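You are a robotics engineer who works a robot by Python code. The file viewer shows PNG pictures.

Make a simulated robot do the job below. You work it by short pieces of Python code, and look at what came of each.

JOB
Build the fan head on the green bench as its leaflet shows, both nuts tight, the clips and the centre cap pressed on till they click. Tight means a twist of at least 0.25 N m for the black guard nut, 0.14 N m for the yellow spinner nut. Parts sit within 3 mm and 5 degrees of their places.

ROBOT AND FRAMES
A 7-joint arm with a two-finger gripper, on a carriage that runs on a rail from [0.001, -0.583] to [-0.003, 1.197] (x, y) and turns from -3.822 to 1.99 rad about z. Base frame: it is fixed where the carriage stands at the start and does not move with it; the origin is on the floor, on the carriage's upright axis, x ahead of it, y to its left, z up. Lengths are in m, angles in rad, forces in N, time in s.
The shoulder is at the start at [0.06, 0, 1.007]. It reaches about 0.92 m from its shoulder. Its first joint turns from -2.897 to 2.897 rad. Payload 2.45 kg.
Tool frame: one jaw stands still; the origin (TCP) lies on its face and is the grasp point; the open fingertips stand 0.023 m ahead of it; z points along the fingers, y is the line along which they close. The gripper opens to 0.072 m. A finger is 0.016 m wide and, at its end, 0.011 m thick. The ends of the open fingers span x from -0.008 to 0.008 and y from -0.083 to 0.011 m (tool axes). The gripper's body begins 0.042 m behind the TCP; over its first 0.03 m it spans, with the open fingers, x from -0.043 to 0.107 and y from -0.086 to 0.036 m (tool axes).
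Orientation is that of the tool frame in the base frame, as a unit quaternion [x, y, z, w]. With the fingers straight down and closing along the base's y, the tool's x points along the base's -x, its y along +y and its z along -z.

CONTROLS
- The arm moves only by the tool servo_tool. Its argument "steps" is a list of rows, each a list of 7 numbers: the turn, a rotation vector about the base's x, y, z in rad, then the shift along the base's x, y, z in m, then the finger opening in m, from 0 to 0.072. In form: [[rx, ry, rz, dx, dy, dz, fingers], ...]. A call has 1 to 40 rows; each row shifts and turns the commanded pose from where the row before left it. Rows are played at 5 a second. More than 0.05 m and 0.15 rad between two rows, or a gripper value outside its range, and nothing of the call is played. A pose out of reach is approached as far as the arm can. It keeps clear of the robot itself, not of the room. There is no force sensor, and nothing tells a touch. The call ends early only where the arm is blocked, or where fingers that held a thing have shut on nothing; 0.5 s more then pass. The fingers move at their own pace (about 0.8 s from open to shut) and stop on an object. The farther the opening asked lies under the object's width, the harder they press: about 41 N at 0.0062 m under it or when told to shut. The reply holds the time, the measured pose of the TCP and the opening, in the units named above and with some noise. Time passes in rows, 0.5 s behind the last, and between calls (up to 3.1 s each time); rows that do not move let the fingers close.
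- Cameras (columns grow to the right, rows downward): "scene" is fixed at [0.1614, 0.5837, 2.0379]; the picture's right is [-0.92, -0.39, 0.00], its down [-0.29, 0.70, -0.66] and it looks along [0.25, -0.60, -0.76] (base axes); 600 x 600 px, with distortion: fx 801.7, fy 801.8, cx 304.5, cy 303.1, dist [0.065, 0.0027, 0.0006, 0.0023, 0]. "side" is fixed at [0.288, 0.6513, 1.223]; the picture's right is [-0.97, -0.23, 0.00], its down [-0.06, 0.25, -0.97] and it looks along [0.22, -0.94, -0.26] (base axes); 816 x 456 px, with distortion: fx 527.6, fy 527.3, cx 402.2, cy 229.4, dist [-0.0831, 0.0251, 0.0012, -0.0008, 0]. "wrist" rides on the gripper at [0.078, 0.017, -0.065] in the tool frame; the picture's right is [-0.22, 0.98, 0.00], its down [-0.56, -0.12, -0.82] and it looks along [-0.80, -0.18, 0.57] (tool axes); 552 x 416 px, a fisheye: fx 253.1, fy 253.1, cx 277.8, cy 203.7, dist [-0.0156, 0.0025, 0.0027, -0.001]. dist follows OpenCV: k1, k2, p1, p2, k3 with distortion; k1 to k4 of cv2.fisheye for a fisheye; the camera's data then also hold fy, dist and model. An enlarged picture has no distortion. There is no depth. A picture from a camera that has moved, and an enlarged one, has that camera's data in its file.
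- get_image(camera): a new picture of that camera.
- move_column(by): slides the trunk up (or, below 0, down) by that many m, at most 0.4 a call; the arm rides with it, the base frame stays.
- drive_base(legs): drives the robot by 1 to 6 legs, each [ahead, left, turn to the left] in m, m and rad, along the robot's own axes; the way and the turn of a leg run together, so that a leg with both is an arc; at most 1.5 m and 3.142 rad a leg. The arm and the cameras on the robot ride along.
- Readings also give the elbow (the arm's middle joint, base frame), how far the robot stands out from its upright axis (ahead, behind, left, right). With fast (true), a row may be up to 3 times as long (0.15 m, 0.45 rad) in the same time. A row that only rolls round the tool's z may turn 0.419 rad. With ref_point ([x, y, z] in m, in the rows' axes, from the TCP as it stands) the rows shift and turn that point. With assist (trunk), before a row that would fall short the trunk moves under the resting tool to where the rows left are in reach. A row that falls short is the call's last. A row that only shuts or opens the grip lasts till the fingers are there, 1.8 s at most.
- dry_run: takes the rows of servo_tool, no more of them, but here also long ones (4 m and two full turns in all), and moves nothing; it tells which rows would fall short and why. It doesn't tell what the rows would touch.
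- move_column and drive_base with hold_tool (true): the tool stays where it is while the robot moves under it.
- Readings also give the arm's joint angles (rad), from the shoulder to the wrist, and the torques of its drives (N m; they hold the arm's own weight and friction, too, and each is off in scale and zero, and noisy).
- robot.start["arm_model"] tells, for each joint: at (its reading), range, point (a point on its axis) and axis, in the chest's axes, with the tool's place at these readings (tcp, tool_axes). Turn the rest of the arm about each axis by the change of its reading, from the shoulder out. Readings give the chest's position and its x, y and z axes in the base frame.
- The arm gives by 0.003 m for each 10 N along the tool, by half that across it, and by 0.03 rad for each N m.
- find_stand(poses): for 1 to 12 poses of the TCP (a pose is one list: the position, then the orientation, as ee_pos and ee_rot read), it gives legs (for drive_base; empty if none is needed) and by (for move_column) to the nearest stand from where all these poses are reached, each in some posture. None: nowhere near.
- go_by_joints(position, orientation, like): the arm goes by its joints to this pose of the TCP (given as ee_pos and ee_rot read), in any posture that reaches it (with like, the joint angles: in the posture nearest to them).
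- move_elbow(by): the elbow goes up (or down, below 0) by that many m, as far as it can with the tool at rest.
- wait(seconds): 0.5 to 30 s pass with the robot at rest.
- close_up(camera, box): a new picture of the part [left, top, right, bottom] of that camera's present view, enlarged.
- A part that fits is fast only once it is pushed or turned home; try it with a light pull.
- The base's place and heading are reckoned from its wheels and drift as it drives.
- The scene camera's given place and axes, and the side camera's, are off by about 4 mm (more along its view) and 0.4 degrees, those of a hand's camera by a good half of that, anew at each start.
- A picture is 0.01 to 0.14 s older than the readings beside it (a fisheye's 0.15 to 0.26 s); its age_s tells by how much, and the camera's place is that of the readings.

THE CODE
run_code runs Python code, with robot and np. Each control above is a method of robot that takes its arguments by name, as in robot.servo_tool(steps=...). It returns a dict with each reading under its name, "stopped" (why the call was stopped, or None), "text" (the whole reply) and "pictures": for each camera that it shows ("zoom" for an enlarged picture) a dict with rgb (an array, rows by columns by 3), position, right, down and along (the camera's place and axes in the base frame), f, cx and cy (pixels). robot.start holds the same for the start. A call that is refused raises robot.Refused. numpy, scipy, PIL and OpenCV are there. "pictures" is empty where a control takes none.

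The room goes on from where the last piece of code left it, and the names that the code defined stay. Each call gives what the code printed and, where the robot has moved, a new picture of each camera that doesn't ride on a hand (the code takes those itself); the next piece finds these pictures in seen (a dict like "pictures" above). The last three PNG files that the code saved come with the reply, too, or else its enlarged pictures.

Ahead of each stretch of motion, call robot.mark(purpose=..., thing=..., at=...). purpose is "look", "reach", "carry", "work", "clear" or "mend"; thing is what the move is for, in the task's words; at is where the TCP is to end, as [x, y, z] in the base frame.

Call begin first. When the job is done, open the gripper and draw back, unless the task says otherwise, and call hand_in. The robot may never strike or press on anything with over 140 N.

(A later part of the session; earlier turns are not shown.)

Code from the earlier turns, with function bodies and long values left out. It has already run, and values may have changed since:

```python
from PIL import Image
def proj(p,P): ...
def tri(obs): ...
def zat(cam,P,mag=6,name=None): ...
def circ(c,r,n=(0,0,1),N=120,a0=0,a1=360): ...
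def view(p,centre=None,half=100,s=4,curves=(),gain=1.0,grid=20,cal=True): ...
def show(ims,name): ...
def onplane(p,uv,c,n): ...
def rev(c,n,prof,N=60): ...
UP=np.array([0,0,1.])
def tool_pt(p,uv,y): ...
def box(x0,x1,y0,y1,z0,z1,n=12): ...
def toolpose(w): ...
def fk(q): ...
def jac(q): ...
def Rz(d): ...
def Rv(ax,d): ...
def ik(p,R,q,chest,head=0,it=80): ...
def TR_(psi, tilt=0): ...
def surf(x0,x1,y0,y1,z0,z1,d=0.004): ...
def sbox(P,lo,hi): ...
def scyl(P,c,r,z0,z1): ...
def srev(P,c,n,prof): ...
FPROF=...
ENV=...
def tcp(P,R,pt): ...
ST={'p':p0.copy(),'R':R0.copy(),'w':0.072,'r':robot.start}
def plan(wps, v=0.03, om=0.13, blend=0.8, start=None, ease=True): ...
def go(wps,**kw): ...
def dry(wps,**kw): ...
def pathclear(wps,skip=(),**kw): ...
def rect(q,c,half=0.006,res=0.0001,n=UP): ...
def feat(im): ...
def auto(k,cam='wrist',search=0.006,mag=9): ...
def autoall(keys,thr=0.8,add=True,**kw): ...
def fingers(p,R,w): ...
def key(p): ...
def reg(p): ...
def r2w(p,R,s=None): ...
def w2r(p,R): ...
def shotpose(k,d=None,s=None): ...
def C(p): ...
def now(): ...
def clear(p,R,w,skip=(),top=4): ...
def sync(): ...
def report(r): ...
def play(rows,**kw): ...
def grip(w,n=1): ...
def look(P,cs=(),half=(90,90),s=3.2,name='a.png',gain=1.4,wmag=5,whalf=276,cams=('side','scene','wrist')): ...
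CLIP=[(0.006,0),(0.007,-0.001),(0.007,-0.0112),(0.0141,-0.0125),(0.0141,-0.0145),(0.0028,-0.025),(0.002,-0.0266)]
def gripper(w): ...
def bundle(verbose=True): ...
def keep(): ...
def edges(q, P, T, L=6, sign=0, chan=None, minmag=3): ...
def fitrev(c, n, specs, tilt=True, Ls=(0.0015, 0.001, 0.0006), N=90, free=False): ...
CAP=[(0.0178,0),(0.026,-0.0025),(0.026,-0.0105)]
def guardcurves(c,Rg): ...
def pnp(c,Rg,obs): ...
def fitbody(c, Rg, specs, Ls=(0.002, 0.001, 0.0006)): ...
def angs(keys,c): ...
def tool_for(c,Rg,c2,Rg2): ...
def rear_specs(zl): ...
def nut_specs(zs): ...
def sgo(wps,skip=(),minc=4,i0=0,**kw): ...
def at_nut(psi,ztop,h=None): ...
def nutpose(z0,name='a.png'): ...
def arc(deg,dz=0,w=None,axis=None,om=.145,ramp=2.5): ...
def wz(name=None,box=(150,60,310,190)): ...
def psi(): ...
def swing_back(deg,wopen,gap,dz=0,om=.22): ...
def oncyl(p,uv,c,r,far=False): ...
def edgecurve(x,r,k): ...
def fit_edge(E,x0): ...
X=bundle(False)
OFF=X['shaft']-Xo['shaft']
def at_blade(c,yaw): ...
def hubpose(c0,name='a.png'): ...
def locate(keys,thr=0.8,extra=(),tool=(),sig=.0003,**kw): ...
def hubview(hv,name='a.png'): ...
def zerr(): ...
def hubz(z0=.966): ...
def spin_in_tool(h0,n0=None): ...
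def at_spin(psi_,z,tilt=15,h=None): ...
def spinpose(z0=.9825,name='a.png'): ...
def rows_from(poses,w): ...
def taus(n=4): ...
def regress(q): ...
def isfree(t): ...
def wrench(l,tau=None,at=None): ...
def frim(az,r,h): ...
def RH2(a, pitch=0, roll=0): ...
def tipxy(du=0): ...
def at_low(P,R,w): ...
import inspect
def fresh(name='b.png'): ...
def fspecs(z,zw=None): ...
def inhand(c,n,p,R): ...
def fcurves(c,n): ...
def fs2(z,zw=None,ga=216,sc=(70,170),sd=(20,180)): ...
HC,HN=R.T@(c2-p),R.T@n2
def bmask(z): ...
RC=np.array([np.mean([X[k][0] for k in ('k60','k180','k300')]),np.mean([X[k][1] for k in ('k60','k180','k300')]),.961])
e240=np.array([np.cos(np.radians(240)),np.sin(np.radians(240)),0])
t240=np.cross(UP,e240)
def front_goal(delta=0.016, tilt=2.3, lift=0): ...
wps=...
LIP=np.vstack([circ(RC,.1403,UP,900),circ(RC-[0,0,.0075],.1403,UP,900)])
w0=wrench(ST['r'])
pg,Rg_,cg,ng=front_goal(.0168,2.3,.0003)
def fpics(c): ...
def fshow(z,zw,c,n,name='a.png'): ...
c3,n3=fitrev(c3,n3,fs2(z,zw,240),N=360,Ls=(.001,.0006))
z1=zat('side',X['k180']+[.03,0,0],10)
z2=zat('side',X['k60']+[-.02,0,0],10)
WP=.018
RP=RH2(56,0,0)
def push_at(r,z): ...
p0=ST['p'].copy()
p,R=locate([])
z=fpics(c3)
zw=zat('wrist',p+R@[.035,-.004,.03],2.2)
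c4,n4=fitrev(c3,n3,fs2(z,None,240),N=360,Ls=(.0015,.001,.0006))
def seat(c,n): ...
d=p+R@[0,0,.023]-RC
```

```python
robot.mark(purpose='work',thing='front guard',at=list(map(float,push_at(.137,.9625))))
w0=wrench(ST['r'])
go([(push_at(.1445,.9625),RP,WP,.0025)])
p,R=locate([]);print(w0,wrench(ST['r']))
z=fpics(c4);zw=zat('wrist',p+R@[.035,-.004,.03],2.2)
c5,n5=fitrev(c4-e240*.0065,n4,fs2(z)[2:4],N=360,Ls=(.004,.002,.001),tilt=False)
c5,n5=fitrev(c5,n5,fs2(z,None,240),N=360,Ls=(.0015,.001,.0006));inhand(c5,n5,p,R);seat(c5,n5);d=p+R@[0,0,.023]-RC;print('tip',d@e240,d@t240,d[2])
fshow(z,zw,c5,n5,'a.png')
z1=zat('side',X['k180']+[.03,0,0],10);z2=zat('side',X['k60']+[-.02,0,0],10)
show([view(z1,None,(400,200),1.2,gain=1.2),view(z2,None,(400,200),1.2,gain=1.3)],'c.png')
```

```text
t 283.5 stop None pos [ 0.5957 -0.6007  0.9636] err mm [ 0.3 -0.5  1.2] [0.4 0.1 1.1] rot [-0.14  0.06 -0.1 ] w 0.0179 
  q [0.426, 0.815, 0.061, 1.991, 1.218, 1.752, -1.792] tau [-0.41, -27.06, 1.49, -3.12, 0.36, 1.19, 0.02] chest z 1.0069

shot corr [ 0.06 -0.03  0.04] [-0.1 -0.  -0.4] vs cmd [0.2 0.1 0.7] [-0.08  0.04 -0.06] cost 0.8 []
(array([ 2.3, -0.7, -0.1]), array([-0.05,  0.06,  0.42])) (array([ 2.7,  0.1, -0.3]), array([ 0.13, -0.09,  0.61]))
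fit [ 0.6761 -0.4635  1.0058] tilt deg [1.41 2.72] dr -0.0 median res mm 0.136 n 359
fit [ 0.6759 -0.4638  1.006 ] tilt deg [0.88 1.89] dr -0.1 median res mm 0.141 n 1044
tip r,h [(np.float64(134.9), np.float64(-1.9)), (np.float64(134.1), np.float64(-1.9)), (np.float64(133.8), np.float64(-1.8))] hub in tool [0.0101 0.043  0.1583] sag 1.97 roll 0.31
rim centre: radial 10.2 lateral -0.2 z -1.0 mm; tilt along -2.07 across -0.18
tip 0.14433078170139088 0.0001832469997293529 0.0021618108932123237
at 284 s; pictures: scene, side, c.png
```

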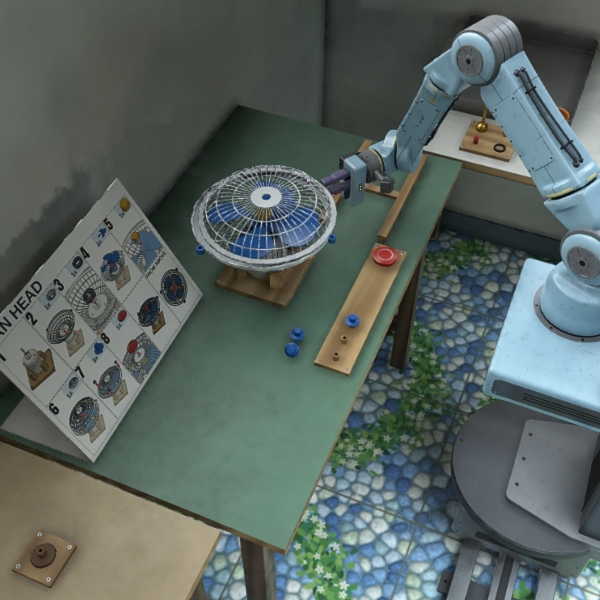

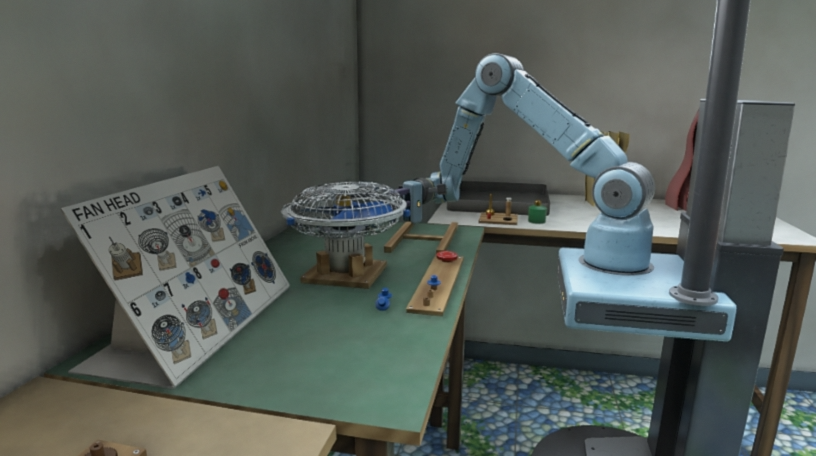

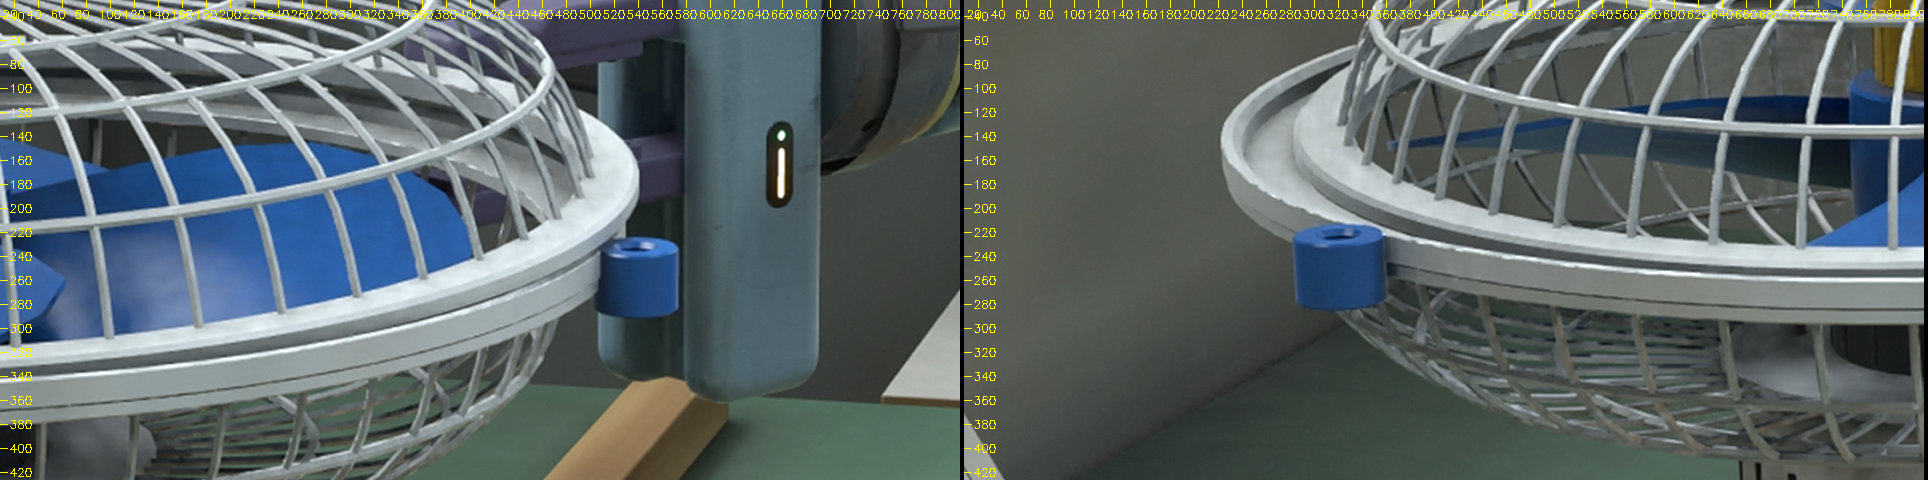

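```python
go([(push_at(.1352,.9620),RP,WP,.002)])
p,R=locate([]);print(w0,wrench(ST['r']))
z=fpics(c4);zw=zat('wrist',p+R@[.035,-.004,.03],2.2)
c5,n5=fitrev(RC+[0,0,.042]+e240*.001,UP,fs2(z)[2:4],N=360,Ls=(.004,.002,.001),tilt=False)
c5,n5=fitrev(c5,n5,fs2(z,None,240)[2:6],N=360,Ls=(.0015,.001,.0006));inhand(c5,n5,p,R);seat(c5,n5);d=p+R@[0,0,.023]-RC;print('tip',d@e240,d@t240,d[2])
fshow(z,zw,c5,n5,'a.png');A=np.array(Image.open('a.png'))
z1=zat('side',X['k180']+[.03,0,0],10);z2=zat('side',X['k60']+[-.02,0,0],10)
B=np.hstack([view(z1,None,(400,200),1.2,gain=1.2),view(z2,None,(400,200),1.2,gain=1.3)])
def vst(L,name):
    w=max(a.shape[1] for a in L);Image.fromarray(np.vstack([np.pad(a[...,:3],((0,4),(0,w-a.shape[1]),(0,0))) for a in L])).save(name)
vst([A,B],'a.png')
```

```text
t 285.4 stop None pos [ 0.6004 -0.5923  0.9627] err mm [1.4 0.2 0.7] [0.4 0.4 0.7] rot [-0.12  0.02 -0.15] w 0.0179 
  q [0.407, 0.819, 0.063, 1.986, 1.243, 1.742, -1.787] tau [0.34, -27.43, 0.68, -2.77, 0.42, 1.19, 0.07] chest z 1.0069

shot corr [ 0.05 -0.01  0.06] [-0.2 -0.1 -0.3] vs cmd [0.3 0.2 0.4] [-0.07  0.01 -0.09] cost 0.6 []
(array([ 2.3, -0.7, -0.1]), array([-0.05,  0.06,  0.42])) (array([ 0.8, -0.9,  0.2]), array([0.05, 0.02, 0.36]))
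fit [ 0.6805 -0.4557  1.0028] tilt deg [0. 0.] dr -0.0 median res mm 0.132 n 361
fit [ 0.6807 -0.456   1.0025] tilt deg [-0.11  0.31] dr -0.0 median res mm 0.135 n 622
tip r,h [(np.float64(136.1), np.float64(5.1)), (np.float64(135.3), np.float64(5.2)), (np.float64(135.0), np.float64(5.2))] hub in tool [0.0099 0.0403 0.1581] sag 0.12 roll 0.23
rim centre: radial -0.4 lateral 0.1 z -4.5 mm; tilt along -0.21 across -0.25
tip 0.13487389911875566 0.00014846180028991657 0.0014069395512260607
at 285 s; pictures: scene, side
```

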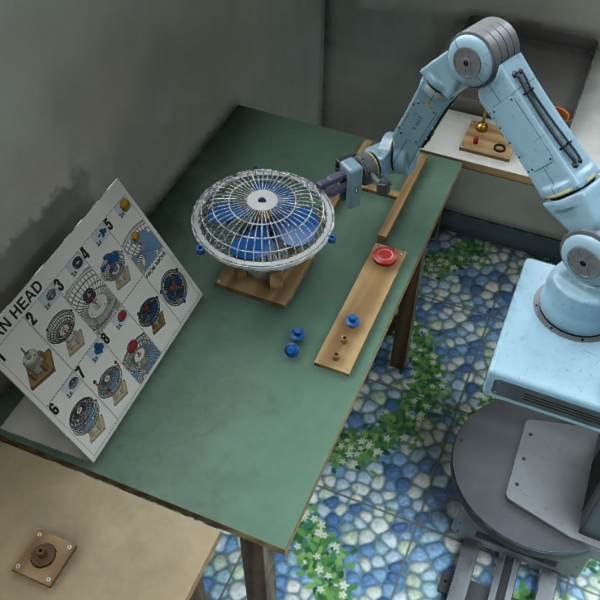

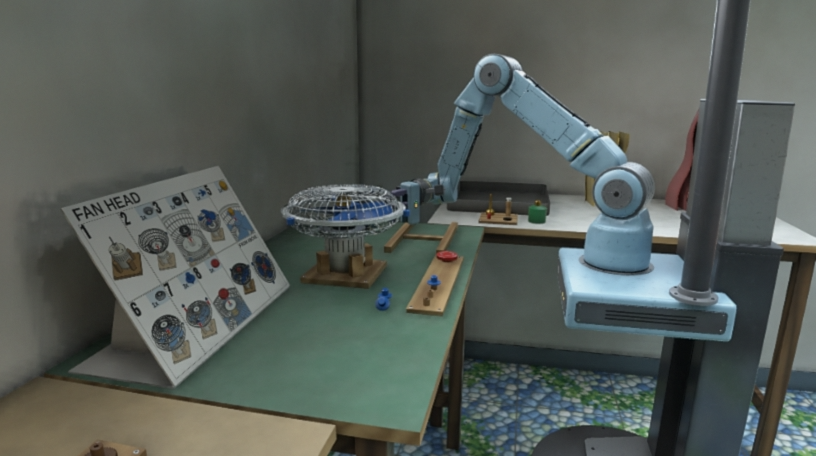

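```python
show([view(z1,None,(400,200),1.1,gain=1.2),view(z2,None,(400,200),1.1,gain=1.3)],'c.png')
show([view(z['scene'],c5-[0,0,.04],(290,230),1.3),view(zw,None,276,1.,grid=50)],'b.png')
```

```text
at 285 s; pictures: c.png, b.png
```

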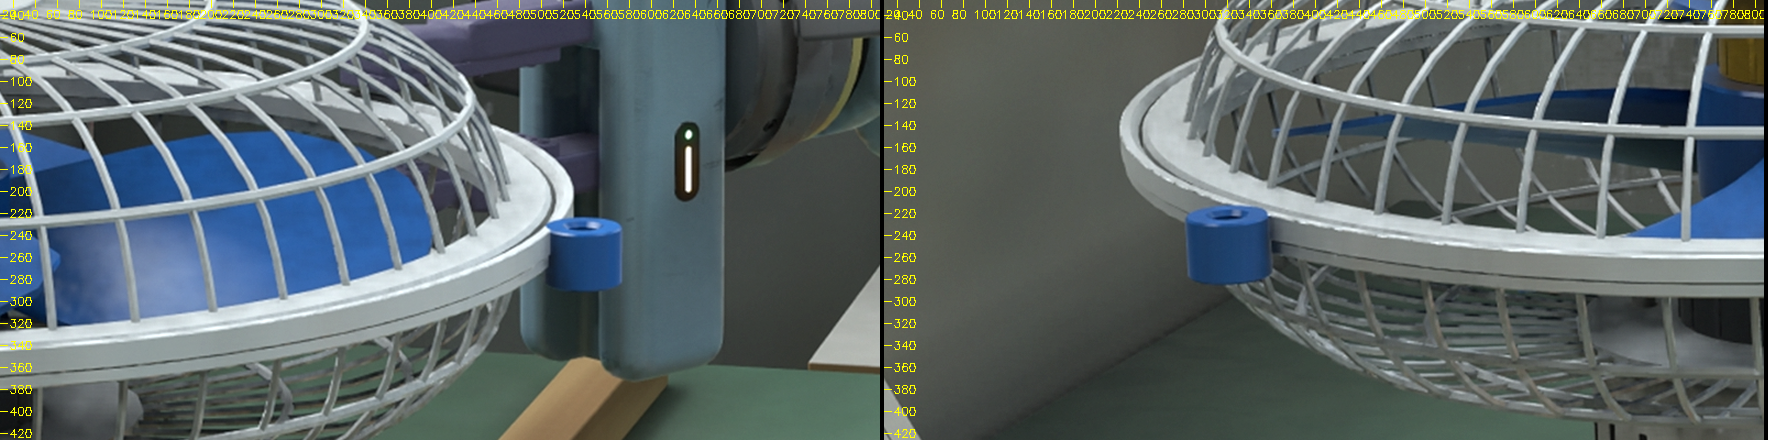

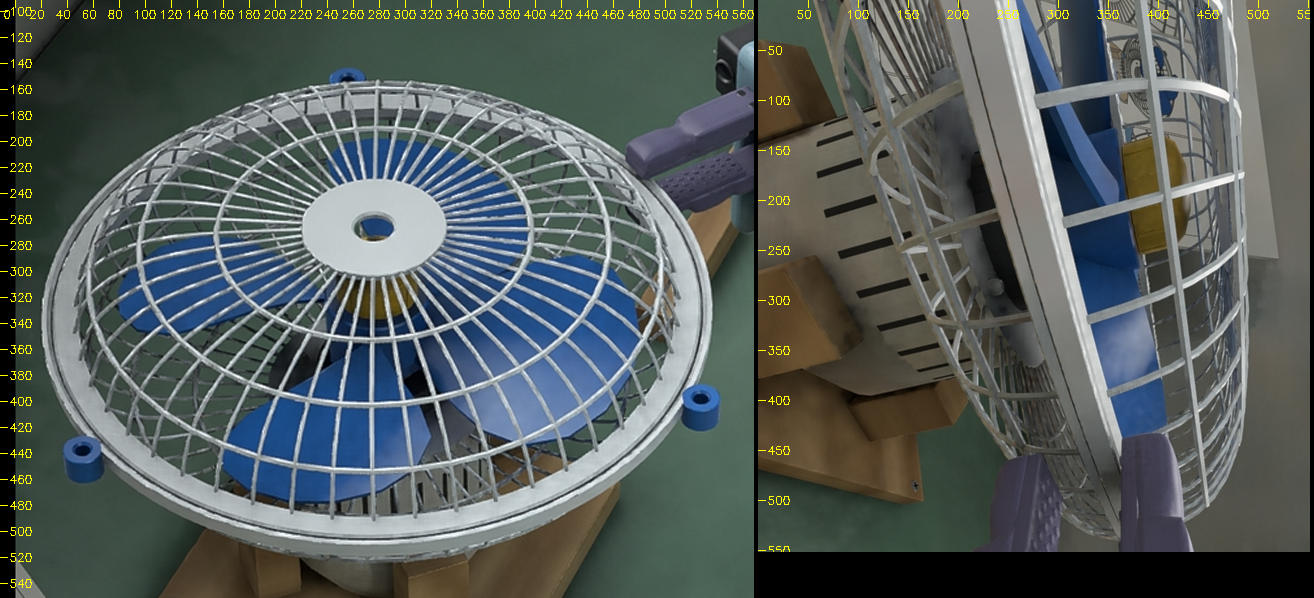

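```python
FC5=c5.copy();FN5=UP.copy()
ENV['front']=lambda P:srev(P+OFF,FC5,FN5,FPROF)
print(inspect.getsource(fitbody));print(CLIP,OFF);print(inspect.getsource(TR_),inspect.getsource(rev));
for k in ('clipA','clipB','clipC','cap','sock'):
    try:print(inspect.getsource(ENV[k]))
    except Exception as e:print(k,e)
cB=X['t1']+[0,0,.0155];cA=X['clipA'];cC=np.array([.544,-.265,.82]);cK=X['holder']+[0,0,.0105]
ZP={k:{c:zat(c,P-[0,0,.01],12) for c in ('side','scene')} for k,P in dict(A=cA,B=cB,C=cC,K=cK).items()}
show([view(ZP[k]['side'],P-[0,0,.012],(170,170),1.3,rev(P,UP,CLIP if k!='K' else CAP) if k!='C' else (),grid=50,gain=1.4) for k,P in dict(A=cA,B=cB,C=cC,K=cK).items()],'a.png')
show([view(ZP[k]['scene'],P-[0,0,.012],(170,170),1.3,rev(P,UP,CLIP if k!='K' else CAP) if k!='C' else (),grid=50,gain=1.4) for k,P in dict(A=cA,B=cB,C=cC,K=cK).items()],'b.png')
```

```text
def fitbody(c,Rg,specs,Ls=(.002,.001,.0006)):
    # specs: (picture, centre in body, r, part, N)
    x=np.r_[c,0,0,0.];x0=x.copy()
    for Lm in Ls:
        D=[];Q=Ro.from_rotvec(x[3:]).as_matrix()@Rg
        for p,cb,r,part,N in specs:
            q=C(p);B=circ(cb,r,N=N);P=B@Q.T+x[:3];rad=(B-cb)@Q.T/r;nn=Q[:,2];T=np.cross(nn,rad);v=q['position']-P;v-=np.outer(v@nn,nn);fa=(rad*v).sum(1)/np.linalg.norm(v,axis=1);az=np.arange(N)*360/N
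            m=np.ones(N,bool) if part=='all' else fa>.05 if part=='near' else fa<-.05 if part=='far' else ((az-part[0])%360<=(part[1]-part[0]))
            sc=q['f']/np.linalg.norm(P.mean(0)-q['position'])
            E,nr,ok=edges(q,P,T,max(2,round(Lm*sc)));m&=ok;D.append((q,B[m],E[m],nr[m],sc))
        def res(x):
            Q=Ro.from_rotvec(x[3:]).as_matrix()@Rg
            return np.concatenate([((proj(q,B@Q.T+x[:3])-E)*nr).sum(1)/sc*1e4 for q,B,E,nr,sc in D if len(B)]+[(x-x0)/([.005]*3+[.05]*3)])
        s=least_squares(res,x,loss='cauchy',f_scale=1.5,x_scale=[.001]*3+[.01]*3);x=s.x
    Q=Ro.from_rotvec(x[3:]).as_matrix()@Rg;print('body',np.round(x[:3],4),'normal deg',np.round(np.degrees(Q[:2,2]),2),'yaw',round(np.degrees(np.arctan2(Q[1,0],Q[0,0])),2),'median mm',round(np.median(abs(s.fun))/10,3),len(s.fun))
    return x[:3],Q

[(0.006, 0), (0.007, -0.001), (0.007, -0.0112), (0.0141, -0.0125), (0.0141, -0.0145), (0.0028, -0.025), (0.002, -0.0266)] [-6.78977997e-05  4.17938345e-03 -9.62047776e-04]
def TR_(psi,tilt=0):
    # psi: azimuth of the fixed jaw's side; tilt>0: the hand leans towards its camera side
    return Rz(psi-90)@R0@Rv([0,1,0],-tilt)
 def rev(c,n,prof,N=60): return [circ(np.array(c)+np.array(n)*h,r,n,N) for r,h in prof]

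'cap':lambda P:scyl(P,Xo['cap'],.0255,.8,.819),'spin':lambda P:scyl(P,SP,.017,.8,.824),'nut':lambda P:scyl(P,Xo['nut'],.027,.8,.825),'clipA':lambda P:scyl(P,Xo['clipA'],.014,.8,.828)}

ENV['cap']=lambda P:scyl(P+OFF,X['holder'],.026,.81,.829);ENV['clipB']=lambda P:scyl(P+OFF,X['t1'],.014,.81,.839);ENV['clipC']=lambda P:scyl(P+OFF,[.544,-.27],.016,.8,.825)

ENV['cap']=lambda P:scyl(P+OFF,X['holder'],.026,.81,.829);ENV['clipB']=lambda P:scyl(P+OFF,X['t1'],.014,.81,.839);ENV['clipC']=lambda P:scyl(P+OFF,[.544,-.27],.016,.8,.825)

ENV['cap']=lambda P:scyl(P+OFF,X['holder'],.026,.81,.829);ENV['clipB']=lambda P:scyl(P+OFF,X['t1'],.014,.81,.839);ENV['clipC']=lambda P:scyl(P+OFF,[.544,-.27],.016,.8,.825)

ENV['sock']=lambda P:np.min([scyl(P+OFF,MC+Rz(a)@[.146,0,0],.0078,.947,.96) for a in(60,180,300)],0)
at 285 s; pictures: a.png, b.png
```

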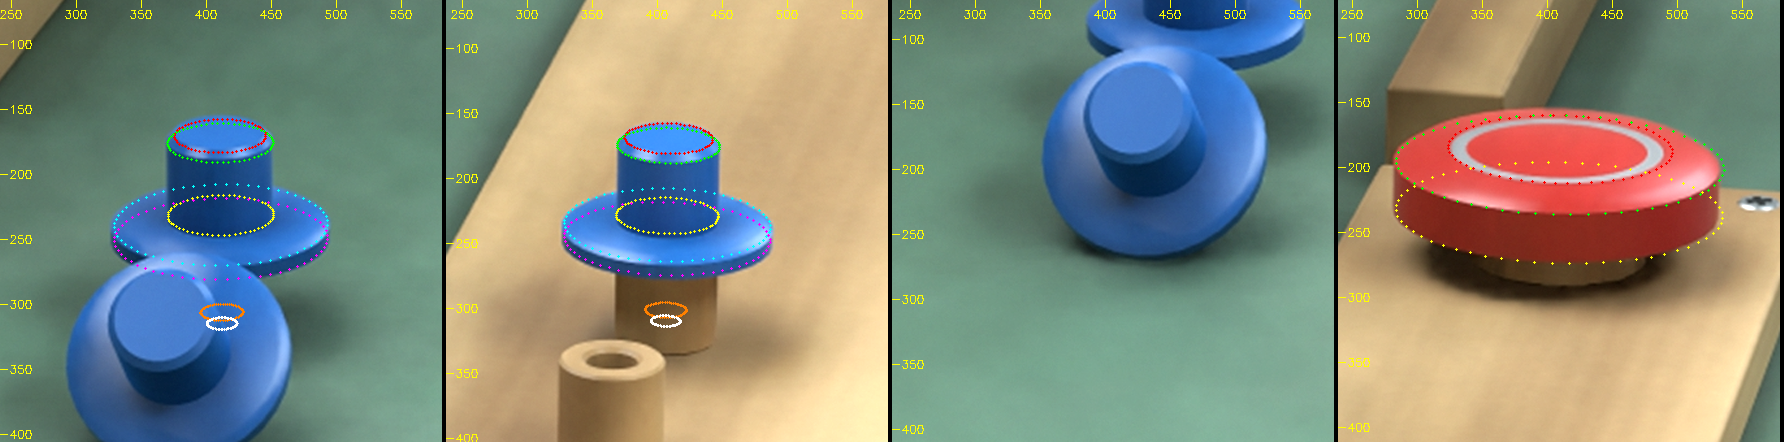

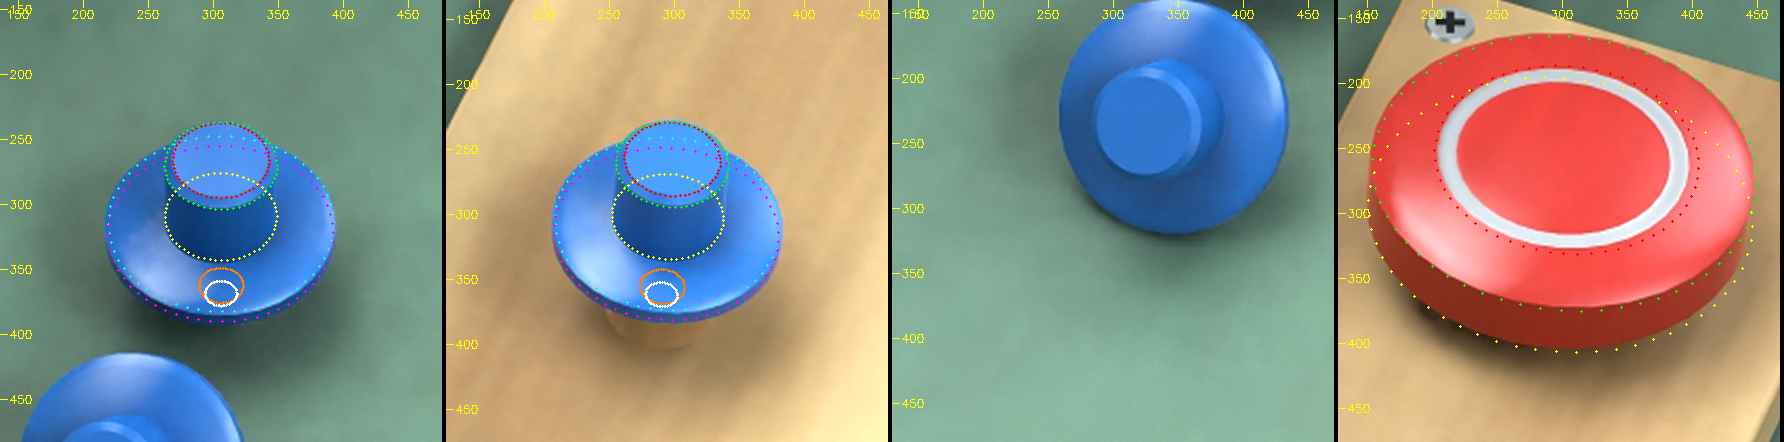

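```python
import types,dis
def gl(co):
    s={i.argval for i in dis.get_instructions(co) if i.opname=='LOAD_GLOBAL'}
    for k in co.co_consts:
        if isinstance(k,types.CodeType):s|=gl(k)
    return s
mine=set('R0 A B z c n z1 z2 Rm Ra Rb R8 Rl RP GP kt rr aa m1 P o w0 tau0 HC HN RC LIP ZP p R p0 p1 pa pb c0 c1 c2 c3 c4 c5 n1 n2 n3 n4 n5 b d t f k a i j Q PP RR ws rows wps cA cB cC cK WP zb zb2 zw zz cs ps uv pg cg ng MC3 BLP R_ p_ pp w du pt'.split())
for nm,f_ in list(globals().items())+[('ENV.'+k,f_) for k,f_ in ENV.items()]:
    if isinstance(f_,types.FunctionType) and f_.__globals__ is globals():
        s_=gl(f_.__code__)&mine
        if s_:print(nm,s_)
R0=np.diag([-1.,1,-1])
def TR_(psi,tilt=0): return Rz(psi-90)@np.diag([-1.,1,-1])@Rv([0,1,0],-tilt)
def cspecs(zd,top=True):
    s=[]
    for z in zd.values():
        s+=[(z,.0141,-.0145,'near'),(z,.0141,-.0125,'far')]+([(z,.007,-.001,'near'),(z,.006,0,'far')] if top else [])
    return s
cA,nA=fitrev(cA,UP,cspecs(ZP['A']),Ls=(.0008,.0005));cB,nB=fitrev(cB,UP,cspecs(ZP['B']),Ls=(.0008,.0005))
def uvs(zp,P,px,py,x0):
    u_,v_=proj(C(zp),P-[0,0,.012])[0];return (round(u_-170)+(px-x0)/1.3,round(v_-170)+py/1.3)
zs_,zc_=ZP['C']['side'],ZP['C']['scene']
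t_=tri([(C(zs_),uvs(zs_,cC,1134,107,892)),(C(zc_),uvs(zc_,cC,1144,126,892))]);f_=tri([(C(zs_),uvs(zs_,cC,1154,150,892)),(C(zc_),uvs(zc_,cC,1173,116,892))]);print(t_,f_)
nC=t_[0]-f_[0];nC/=np.linalg.norm(nC);print(nC)
sp=[(zc_,.0141,-.0135,'all'),(zs_,.0141,-.0135,'all'),(zc_,.006,0,'all'),(zs_,.006,0,'all')]
cC2,nC=fitrev(t_[0],nC,sp,Ls=(.0006,.0004));print(nC,np.degrees(np.arccos(nC[2])),np.degrees(np.arctan2(nC[1],nC[0])),[round(q[:,2].min(),4) for q in rev(cC2,nC,CLIP)])
show([view(zz,cC2,(150,150),2,rev(cC2,nC,CLIP),grid=50,gain=1.4) for zz in (zs_,zc_)],'a.png')
```

```text
tool_pt {'p0', 'R0'}
fk {'R0'}
TR_ {'R0'}
guardcurves {'GP'}
rear_specs {'GP'}
fit_edge {'rr'}
fshow {'LIP'}
front_goal {'HC', 'RC', 'HN'}
push_at {'RC', 'RP'}
seat {'RC'}
fit [ 0.5475 -0.3186  0.827 ] tilt deg [-0.14  0.04] dr 0.0 median res mm 0.089 n 324
fit [ 0.458  -0.3843  0.8388] tilt deg [-0.01  0.22] dr 0.0 median res mm 0.103 n 328
(array([ 0.54243361, -0.27054022,  0.82126298]), [0.0002585145946864139, 0.0002585145946865541]) (array([ 0.54275025, -0.28038384,  0.81132753]), [8.52335323713967e-05, 8.523353237143069e-05])
[-0.0226342   0.70363598  0.71020004]
fit [ 0.5427 -0.2709  0.8212] tilt deg [-0.83 44.07] dr 0.37 median res mm 0.07 n 363
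[-0.01046664  0.69547722  0.71847191] 44.071537976940526 90.86221206167144 [np.float64(0.817), np.float64(0.8156), np.float64(0.8082), np.float64(0.8024), np.float64(0.8009), np.float64(0.8013), np.float64(0.8007)]
at 285 s; pictures: a.png
```

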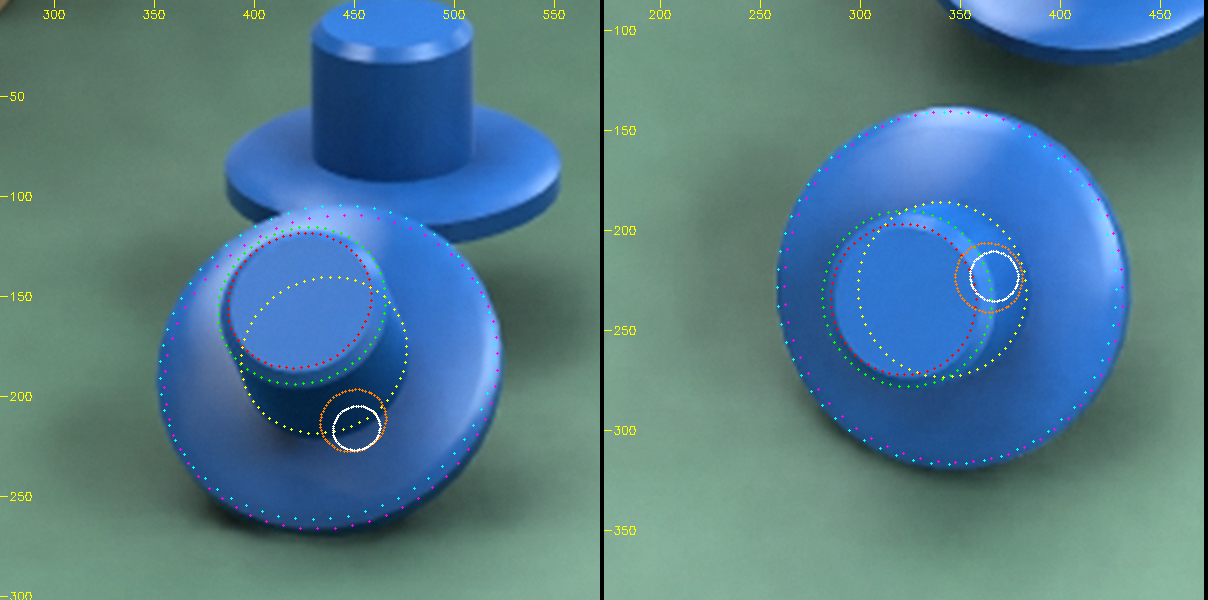

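```python
locate([]);sync()
RB=TR_(90);WC=.021
pB=tcp(cB,RB,[0,-.0100,.015])
q0=ST['p'].copy()
wps=[(q0+e240*.03,RP,WP,.012),(np.array([.525,-.625,.965]),RH2(62,25),WC,.025),(np.array([.462,-.52,.945]),RH2(80,72),WC,.025),(pB+[0,-.004,.04],RB,WC,.025),(pB+[0,0,.018],RB,WC,.014),(pB,RB,WC,.007)]
rows,PP,RR,ws=plan(wps);print(len(rows),[clear(PP[i],RR[i],ws[i],(),1)[0] for i in range(0,len(PP))]);dry(wps)
```

```text
shot corr [ 0.05 -0.01  0.06] [-0.2 -0.1 -0.3] vs cmd [0.3 0.2 0.4] [-0.07  0.01 -0.09] cost 0.6 []
sync [0.3 0.2 0.4] [-0.07  0.01 -0.09]
27 [(1.2, 'fix', 'rear'), (1.2, 'fix', 'rear'), (1.2, 'fix', 'rear'), (6.3, 'fix', 'rear'), (17.7, 'fix', 'rear'), (29.3, 'fix', 'rear'), (39.6, 'fix', 'rear'), (49.6, 'fix', 'rear'), (56.5, 'fix', 'rear'), (57.2, 'fix', 'rear'), (55.7, 'fix', 'rear'), (56.1, 'fix', 'rear'), (59.0, 'fix', 'rear'), (64.2, 'fix', 'rear'), (63.1, 'box', 'rear'), (55.3, 'box', 'rear'), (46.2, 'box', 'rear'), (29.8, 'box', 'sock'), (25.0, 'box', 'sock'), (26.4, 'box', 'sock'), (29.3, 'box', 'sock'), (28.0, 'fix', 'clipB'), (16.3, 'fix', 'clipB'), (6.3, 'fix', 'clipB'), (-1.0, 'fix', 'clipB'), (-4.6, 'fix', 'clipB'), (-4.6, 'fix', 'clipB'), (-4.6, 'fix', 'clipB')]
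27 every row is in reach
at 285 s; pictures: scene, side
```

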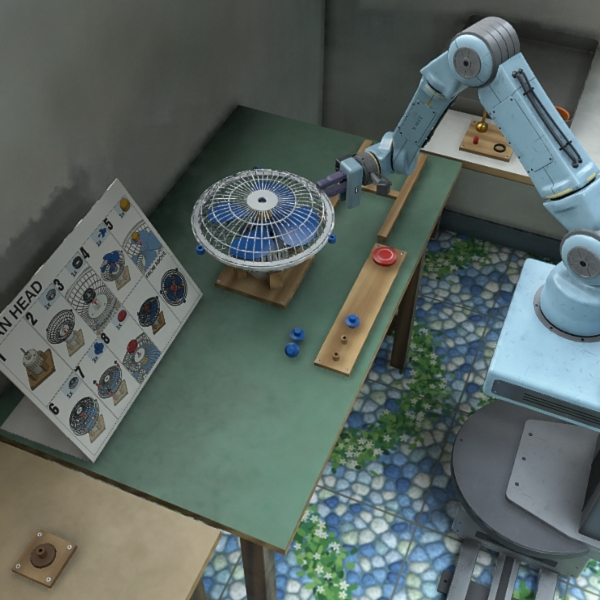

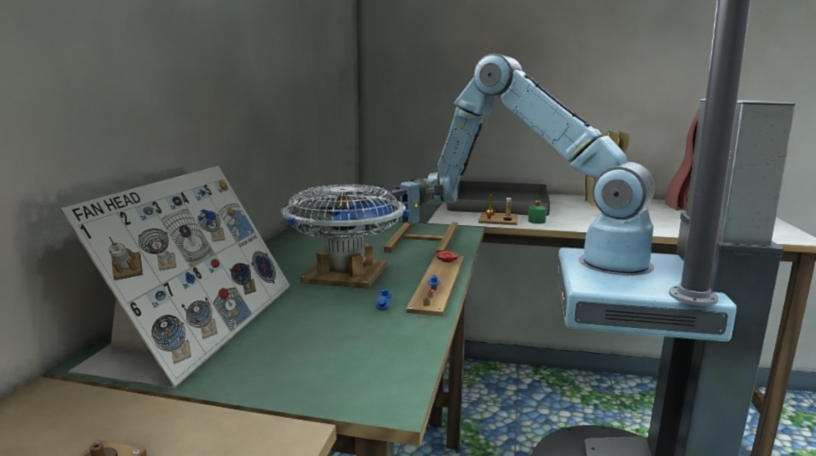

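```python
CL={'clipA':(cA,UP),'clipB':(cB,UP),'clipC':(cC2,nC)}
CLP=[(0,0)]+CLIP[:5]+[(.0028,-.0145)]+CLIP[5:]
for k in CL: ENV[k]=(lambda k:lambda P:srev(P+OFF,*CL[k],CLP))(k)
pB=tcp(cB,RB,[0,-.0095,.027])
wps=wps[:3]+[(pB+[0,-.004,.03],RB,WC,.025),(pB,RB,WC,.012)]
robot.mark(purpose='reach',thing='clip',at=list(map(float,tcp(cB,RB,[0,-.0068,.013]))))
sgo(wps,minc=1)
p,R=locate([])
def intool(c,n,p,R): print('in tool mm',np.round(R.T@(c-p)*1000,1),'axis deg',np.round(np.degrees(np.arcsin((R.T@n)[:2])),1))
intool(cB,UP,p,R)
zs=look(cB,fingers(p,R,WC)+[np.vstack(rev(cB,UP,CLIP[:5]))],half=(80,80),s=3)
```

```text
clearance [((1.2, 'fix', 'rear'), 0), ((1.2, 'fix', 'rear'), 0.5)]
t 290.9 stop None pos [ 0.4592 -0.3744  0.8667] err mm [0.2 1.  0.7] [1.2 0.4 0.9] rot [ 0.02  0.07 -0.13] w 0.0207 
  q [-0.846, 0.663, -0.49, 2.053, 0.41, 0.654, -0.218] tau [0.36, -22.84, -2.14, -3.88, 0.02, -0.19, -0.05] chest z 1.0065

shot corr [-0.01 -0.03  0.05] [-0.5 -0.2 -0.3] vs cmd [0.7 0.3 0.5] [ 0.01  0.04 -0.07] cost 0.9 []
in tool mm [ 0.7 -9.8 27.5] axis deg [0. 0.]
at 291 s; pictures: scene, side, a.png
```

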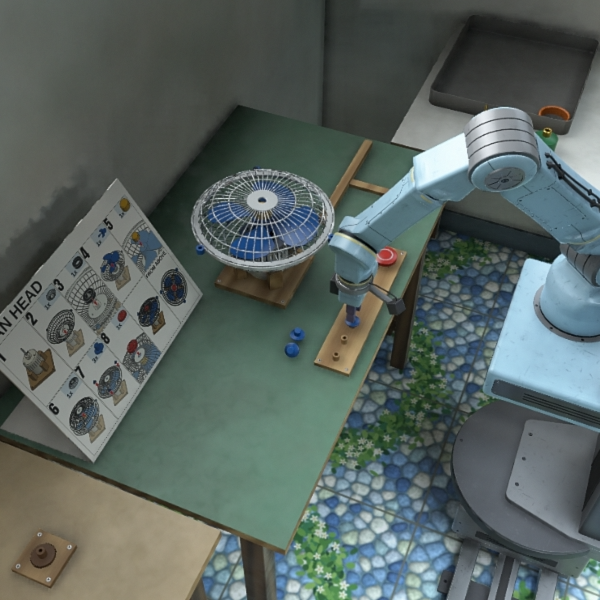

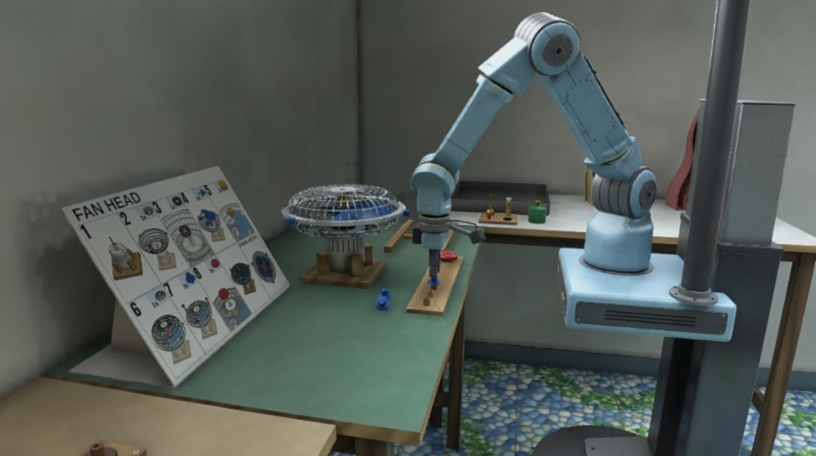

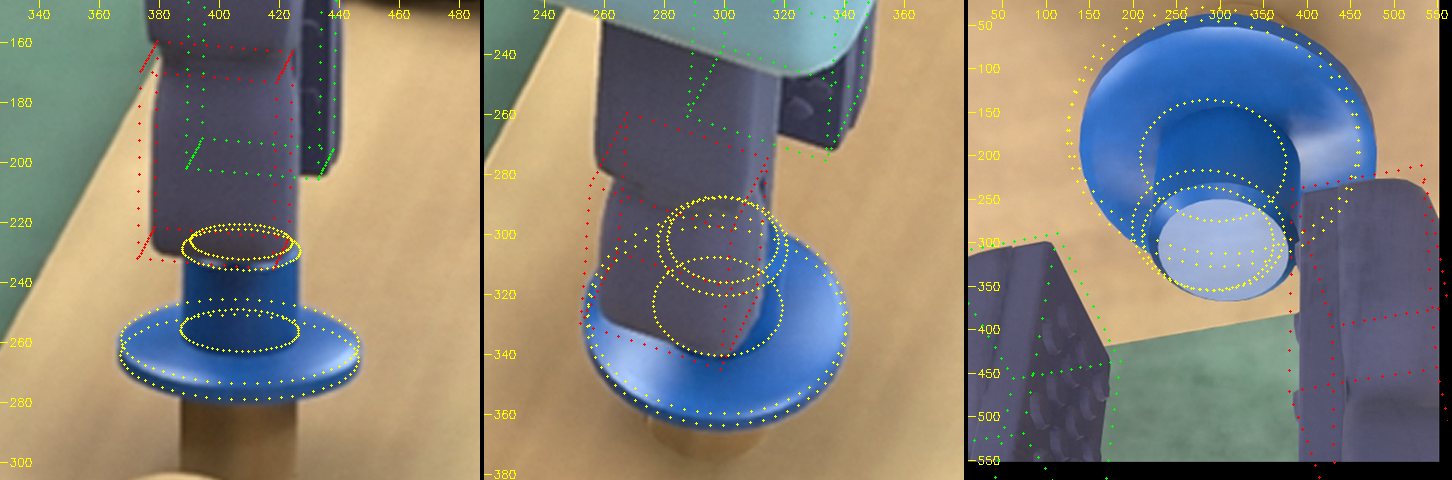

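```python
def wfit(c,n,zw=None,top=True,tilt=False,Ls=(.002,.001,.0005)):
    zw=zw or zat('wrist',c-n*.008,4)
    s=[(zw,.0141,-.0125,'far')]+([(zw,.007,-.001,'near'),(zw,.006,0,'all')] if top else [])+[(zw,.0141,-.0145,'near')]
    c2,n2=fitrev(c,n,s,tilt=tilt,Ls=Ls);return c2,n2,zw
cw,_,zw=wfit(cB+R@[-.0008,.0012,0],UP,Ls=(.001,.0005,.0003));intool(cw,UP,p,R);print((cw-cB)*1000)
show([view(zw,None,276,1.2,[np.vstack(rev(cw,UP,CLIP[:5]))]+fingers(p,R,WC),grid=50)]+[view(zs[c],cB,60,5,fingers(p-(cw-cB),R,WC),gain=1.5) for c in('side','scene')],'a.png')
```

```text
fit [ 0.4572 -0.3824  0.8419] tilt deg [ 0. -0.] dr -0.0 median res mm 0.085 n 198
in tool mm [ 1.5 -7.9 24.4] axis deg [0. 0.]
[-0.78039198  1.86496157  3.0836849 ]
at 291 s; pictures: a.png
```

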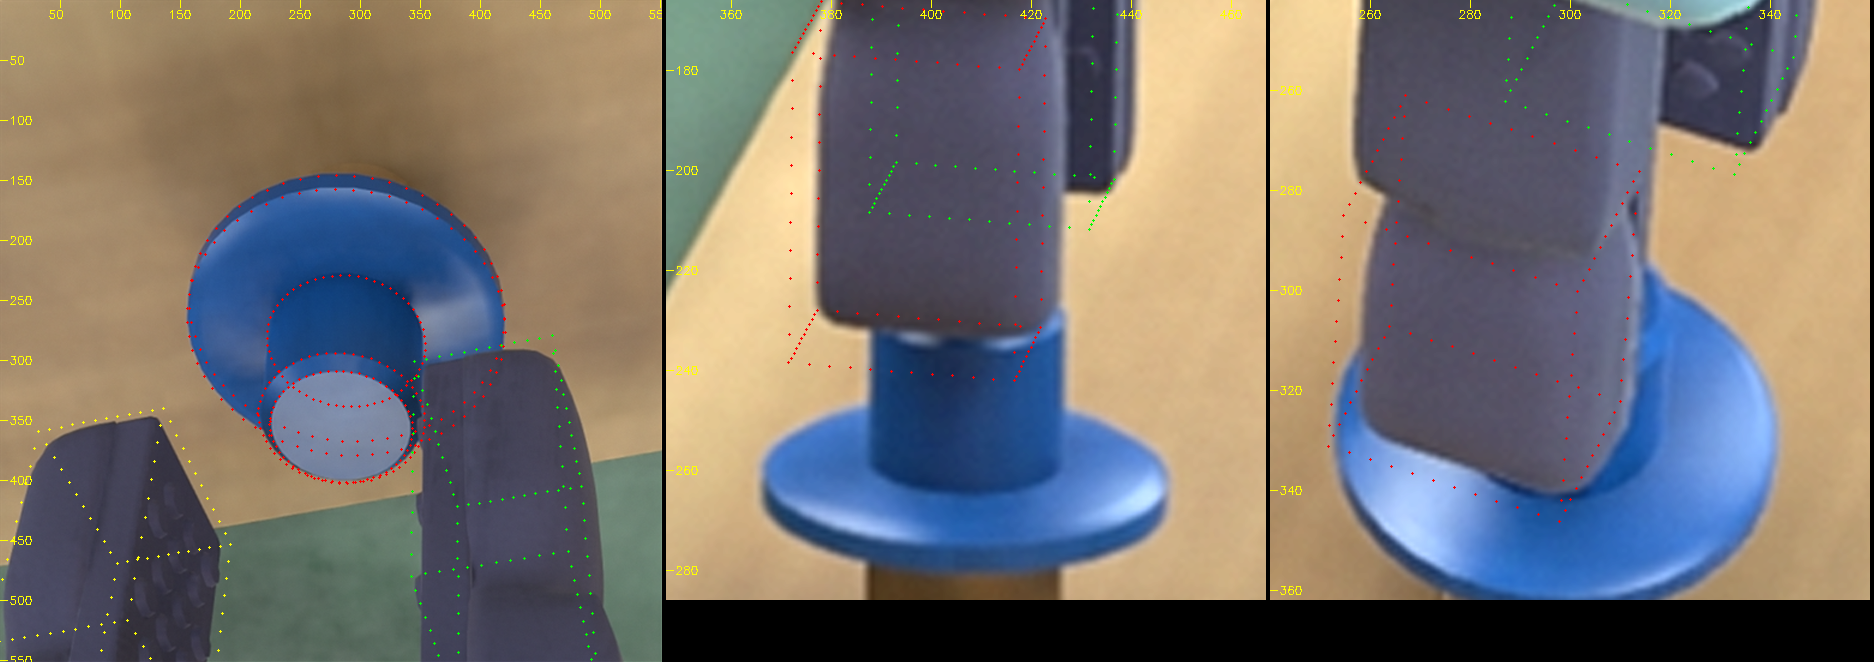

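```python
CLIP=[(0.0061,0),(0.0071,-0.001),(0.0071,-0.0112),(0.0143,-0.0125),(0.0143,-0.0146),(0.0028,-0.025),(0.002,-0.0266)]
est=np.array([-.0002,-.0085,.0269]);ptrue=cB-R@est;print('true-cmd',(ptrue-ST['p'])*1000)
ST['p']=ST['p']+(ptrue-ST['p'])*.8
pg=tcp(cB,RB,[0,-.0069,.0133])
rows=plan([(pg+[0,.0012,.004],RB,WC,.006),(pg,RB,WC,.004)],blend=.6)[0]
play(rows+grip(.006,1))
kB=X['k180'];hov=kB+[0,0,.0266+.005];TK=np.array([0,-.0066,.0133])
ph=tcp(hov,RB,TK)
robot.mark(purpose='carry',thing='clip',at=list(map(float,tcp(kB+[0,0,.0146],RB,TK))))
assert .010<ST['r']['grip_width']<.015
ENV.pop('clipB')
sgo([(pg+[0,0,.025],RB,.006,.008),(np.r_[.468,-.41,.955],RB,.006,.028),(ph+[-.025,.008,.014],RB,.006,.022),(ph+[0,0,.008],RB,.006,.014),(ph,RB,.006,.006)])
p,R=locate([]);cH=p+R@TK
SOCK=lambda k:np.vstack(rev(k,UP,[(.0075,0),(.004,0)]))
zs=look(cH-[0,0,.02],[np.vstack(rev(cH,UP,CLIP[3:])),SOCK(kB)],half=(80,80),s=3.2)
```

```text
true-cmd [-0.16961092 -1.00525224 -0.09813217]
t 292.9 stop None pos [ 0.4579 -0.3761  0.8518] err mm [-0.6  2.1 -1.2] [-0.2  1.3 -0.3] rot [-0.03  0.2  -0.05] w 0.0124 
  q [-0.822, 0.689, -0.463, 2.059, 0.443, 0.613, -0.232] tau [0.53, -24.5, -3.02, -2.63, -0.01, -0.22, -0.05] chest z 1.0065
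clearance [((17.4, 'mov', 'front'), 17.5), ((17.4, 'mov', 'front'), 18)]
t 296.7 stop None pos [ 0.5354 -0.4506  1.004 ] err mm [ 1.5  1.1 -0.8] [ 0.6 -0.3 -1.7] rot [ 0.04  0.15 -0.13] w 0.0124 
  q [-0.719, 0.522, -0.634, 1.777, 0.061, 1.133, -0.367] tau [0.01, -22.39, -2.72, -4.51, 0.03, -0.16, 0.09] chest z 1.0066

shot corr [-0.02 -0.06  0.05] [-0.2  0.1  0.6] vs cmd [ 0.4 -0.2 -1. ] [ 0.03  0.09 -0.08] cost 1.4 []
at 297 s; pictures: scene, side, a.png
```

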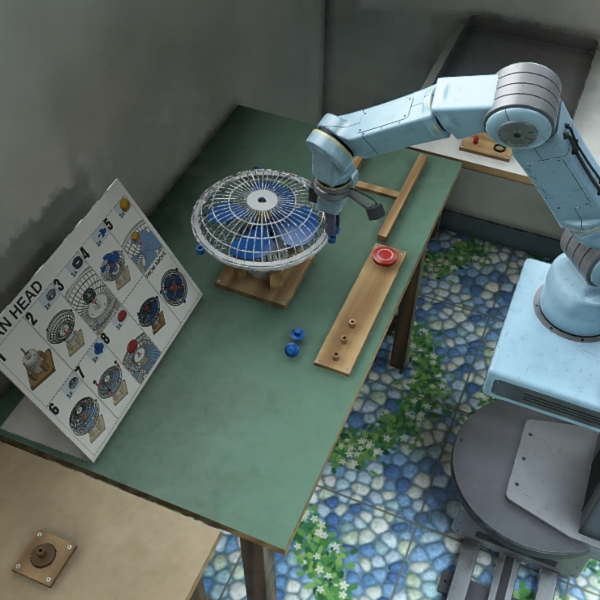

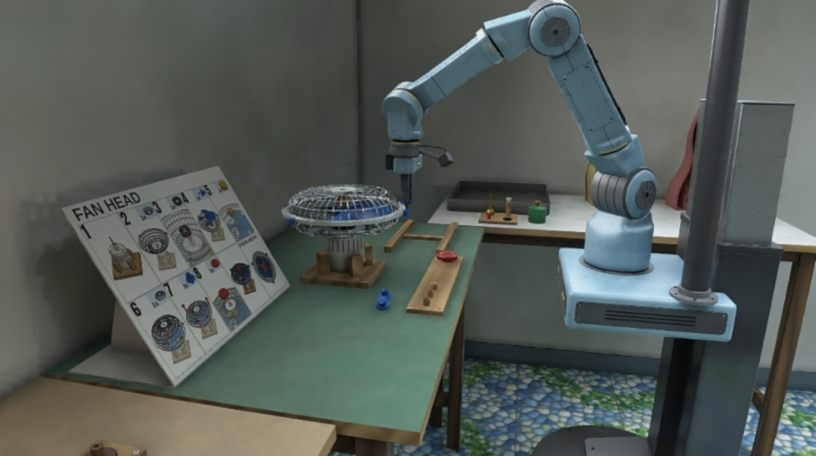

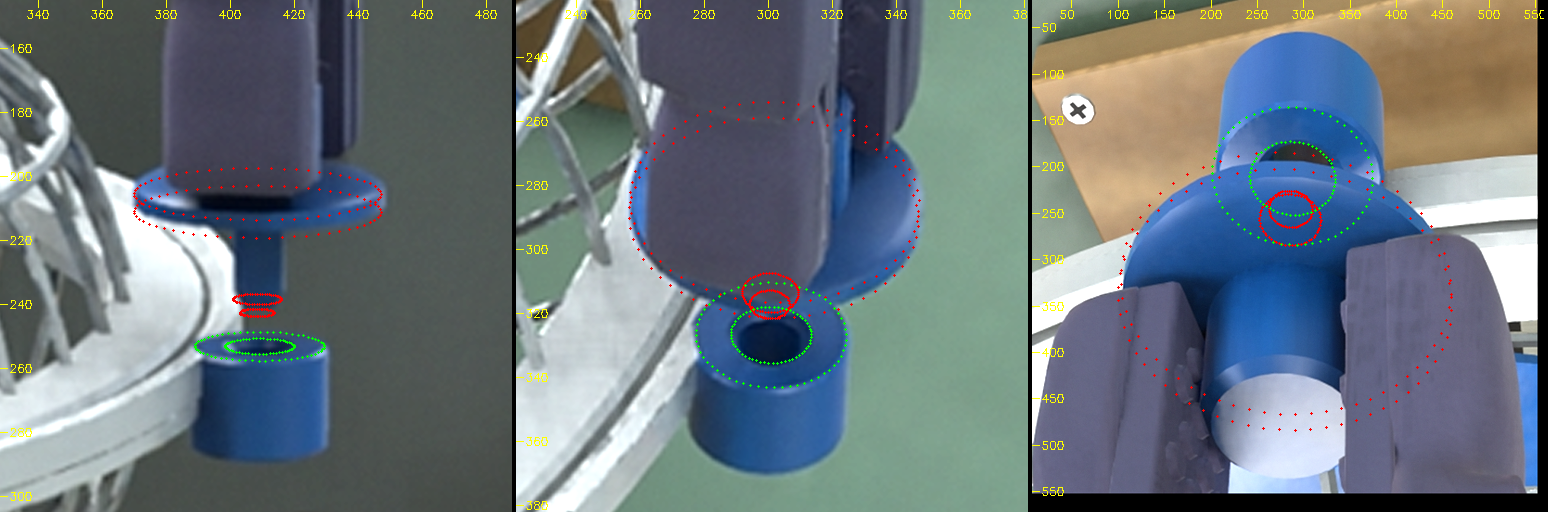

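```python
cf,nf=fitrev(cH+[0,0,.0007],UP,[(zs['side'],.0143,-.0146,'near'),(zs['scene'],.0143,-.0146,(110,200)),(zs['scene'],.0143,-.0146,(20,50)),(zs['scene'],.0143,-.0125,(200,240)),(zs['side'],.0143,-.0125,(190,220)),(zs['side'],.0143,-.0125,(-30,15))],tilt=False,Ls=(.0008,.0005),N=180)
kf,_=fitrev(kB,UP,[(zs['side'],.0078,-.0118,'near'),(zs['scene'],.0078,-.0118,'near'),(zs['scene'],.004,0,'near'),(zs['scene'],.0078,-.0003,(170,240))],tilt=False,Ls=(.0008,.0005),N=180)
print('clip-socket',(cf-kB)*1000,(cf-kf)*1000);intool(cf,UP,p,R)
zw=zs['wrist'];cw,nw=fitrev(cH,UP,[(zw,.0143,-.0146,(125,235)),(zw,.0061,0,(150,400)),(zw,.0071,-.001,(140,230))],tilt=True,Ls=(.001,.0005,.0003),N=180);intool(cw,nw,p,R)
kw,_=fitrev(kB+[0,.0007,0],UP,[(zw,.0078,-.0118,'near'),(zw,.0078,-.0005,(120,240)),(zw,.004,0,(120,240))],tilt=False,Ls=(.001,.0005,.0003),N=180);print('wrist: clip-socket',(cw-nw*.0266-kw)*1000)
show([view(zs[c],cf-[0,0,.024],(55,55),5,[np.vstack(rev(cf,UP,CLIP[3:])),np.vstack(rev(kf,UP,[(.0078,-.0118),(.004,0)]))],gain=1.5) for c in('side','scene')]+[view(zw,None,276,1,[np.vstack(rev(cw,nw,CLIP)),np.vstack(rev(kw,UP,[(.0078,-.0118),(.004,0),(.0078,-.0005)]))],gain=1.3,grid=50)],'a.png')
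```

```text
fit [ 0.5348 -0.4568  0.9923] tilt deg [-0.  0.] dr 0.0 median res mm 0.069 n 208
fit [ 0.5349 -0.4569  0.9608] tilt deg [-0.  0.] dr -0.0 median res mm 0.085 n 303
clip-socket [2.47900341e-02 1.55660943e-01 3.15081667e+01] [-0.07435112  0.07677412 31.51075333]
in tool mm [ 0.3 -6.3 12.3] axis deg [0.1 0. ]
fit [ 0.5352 -0.4566  0.9927] tilt deg [ 1.75 -0.15] dr -0.0 median res mm 0.028 n 223
in tool mm [-0.  -6.1 11.9] axis deg [-1.7 -0.1]
fit [ 0.5346 -0.4563  0.9615] tilt deg [-0. -0.] dr 0.0 median res mm 0.058 n 195
wrist: clip-socket [-0.25255831 -0.26595901  4.64397234]
at 297 s; pictures: a.png
```

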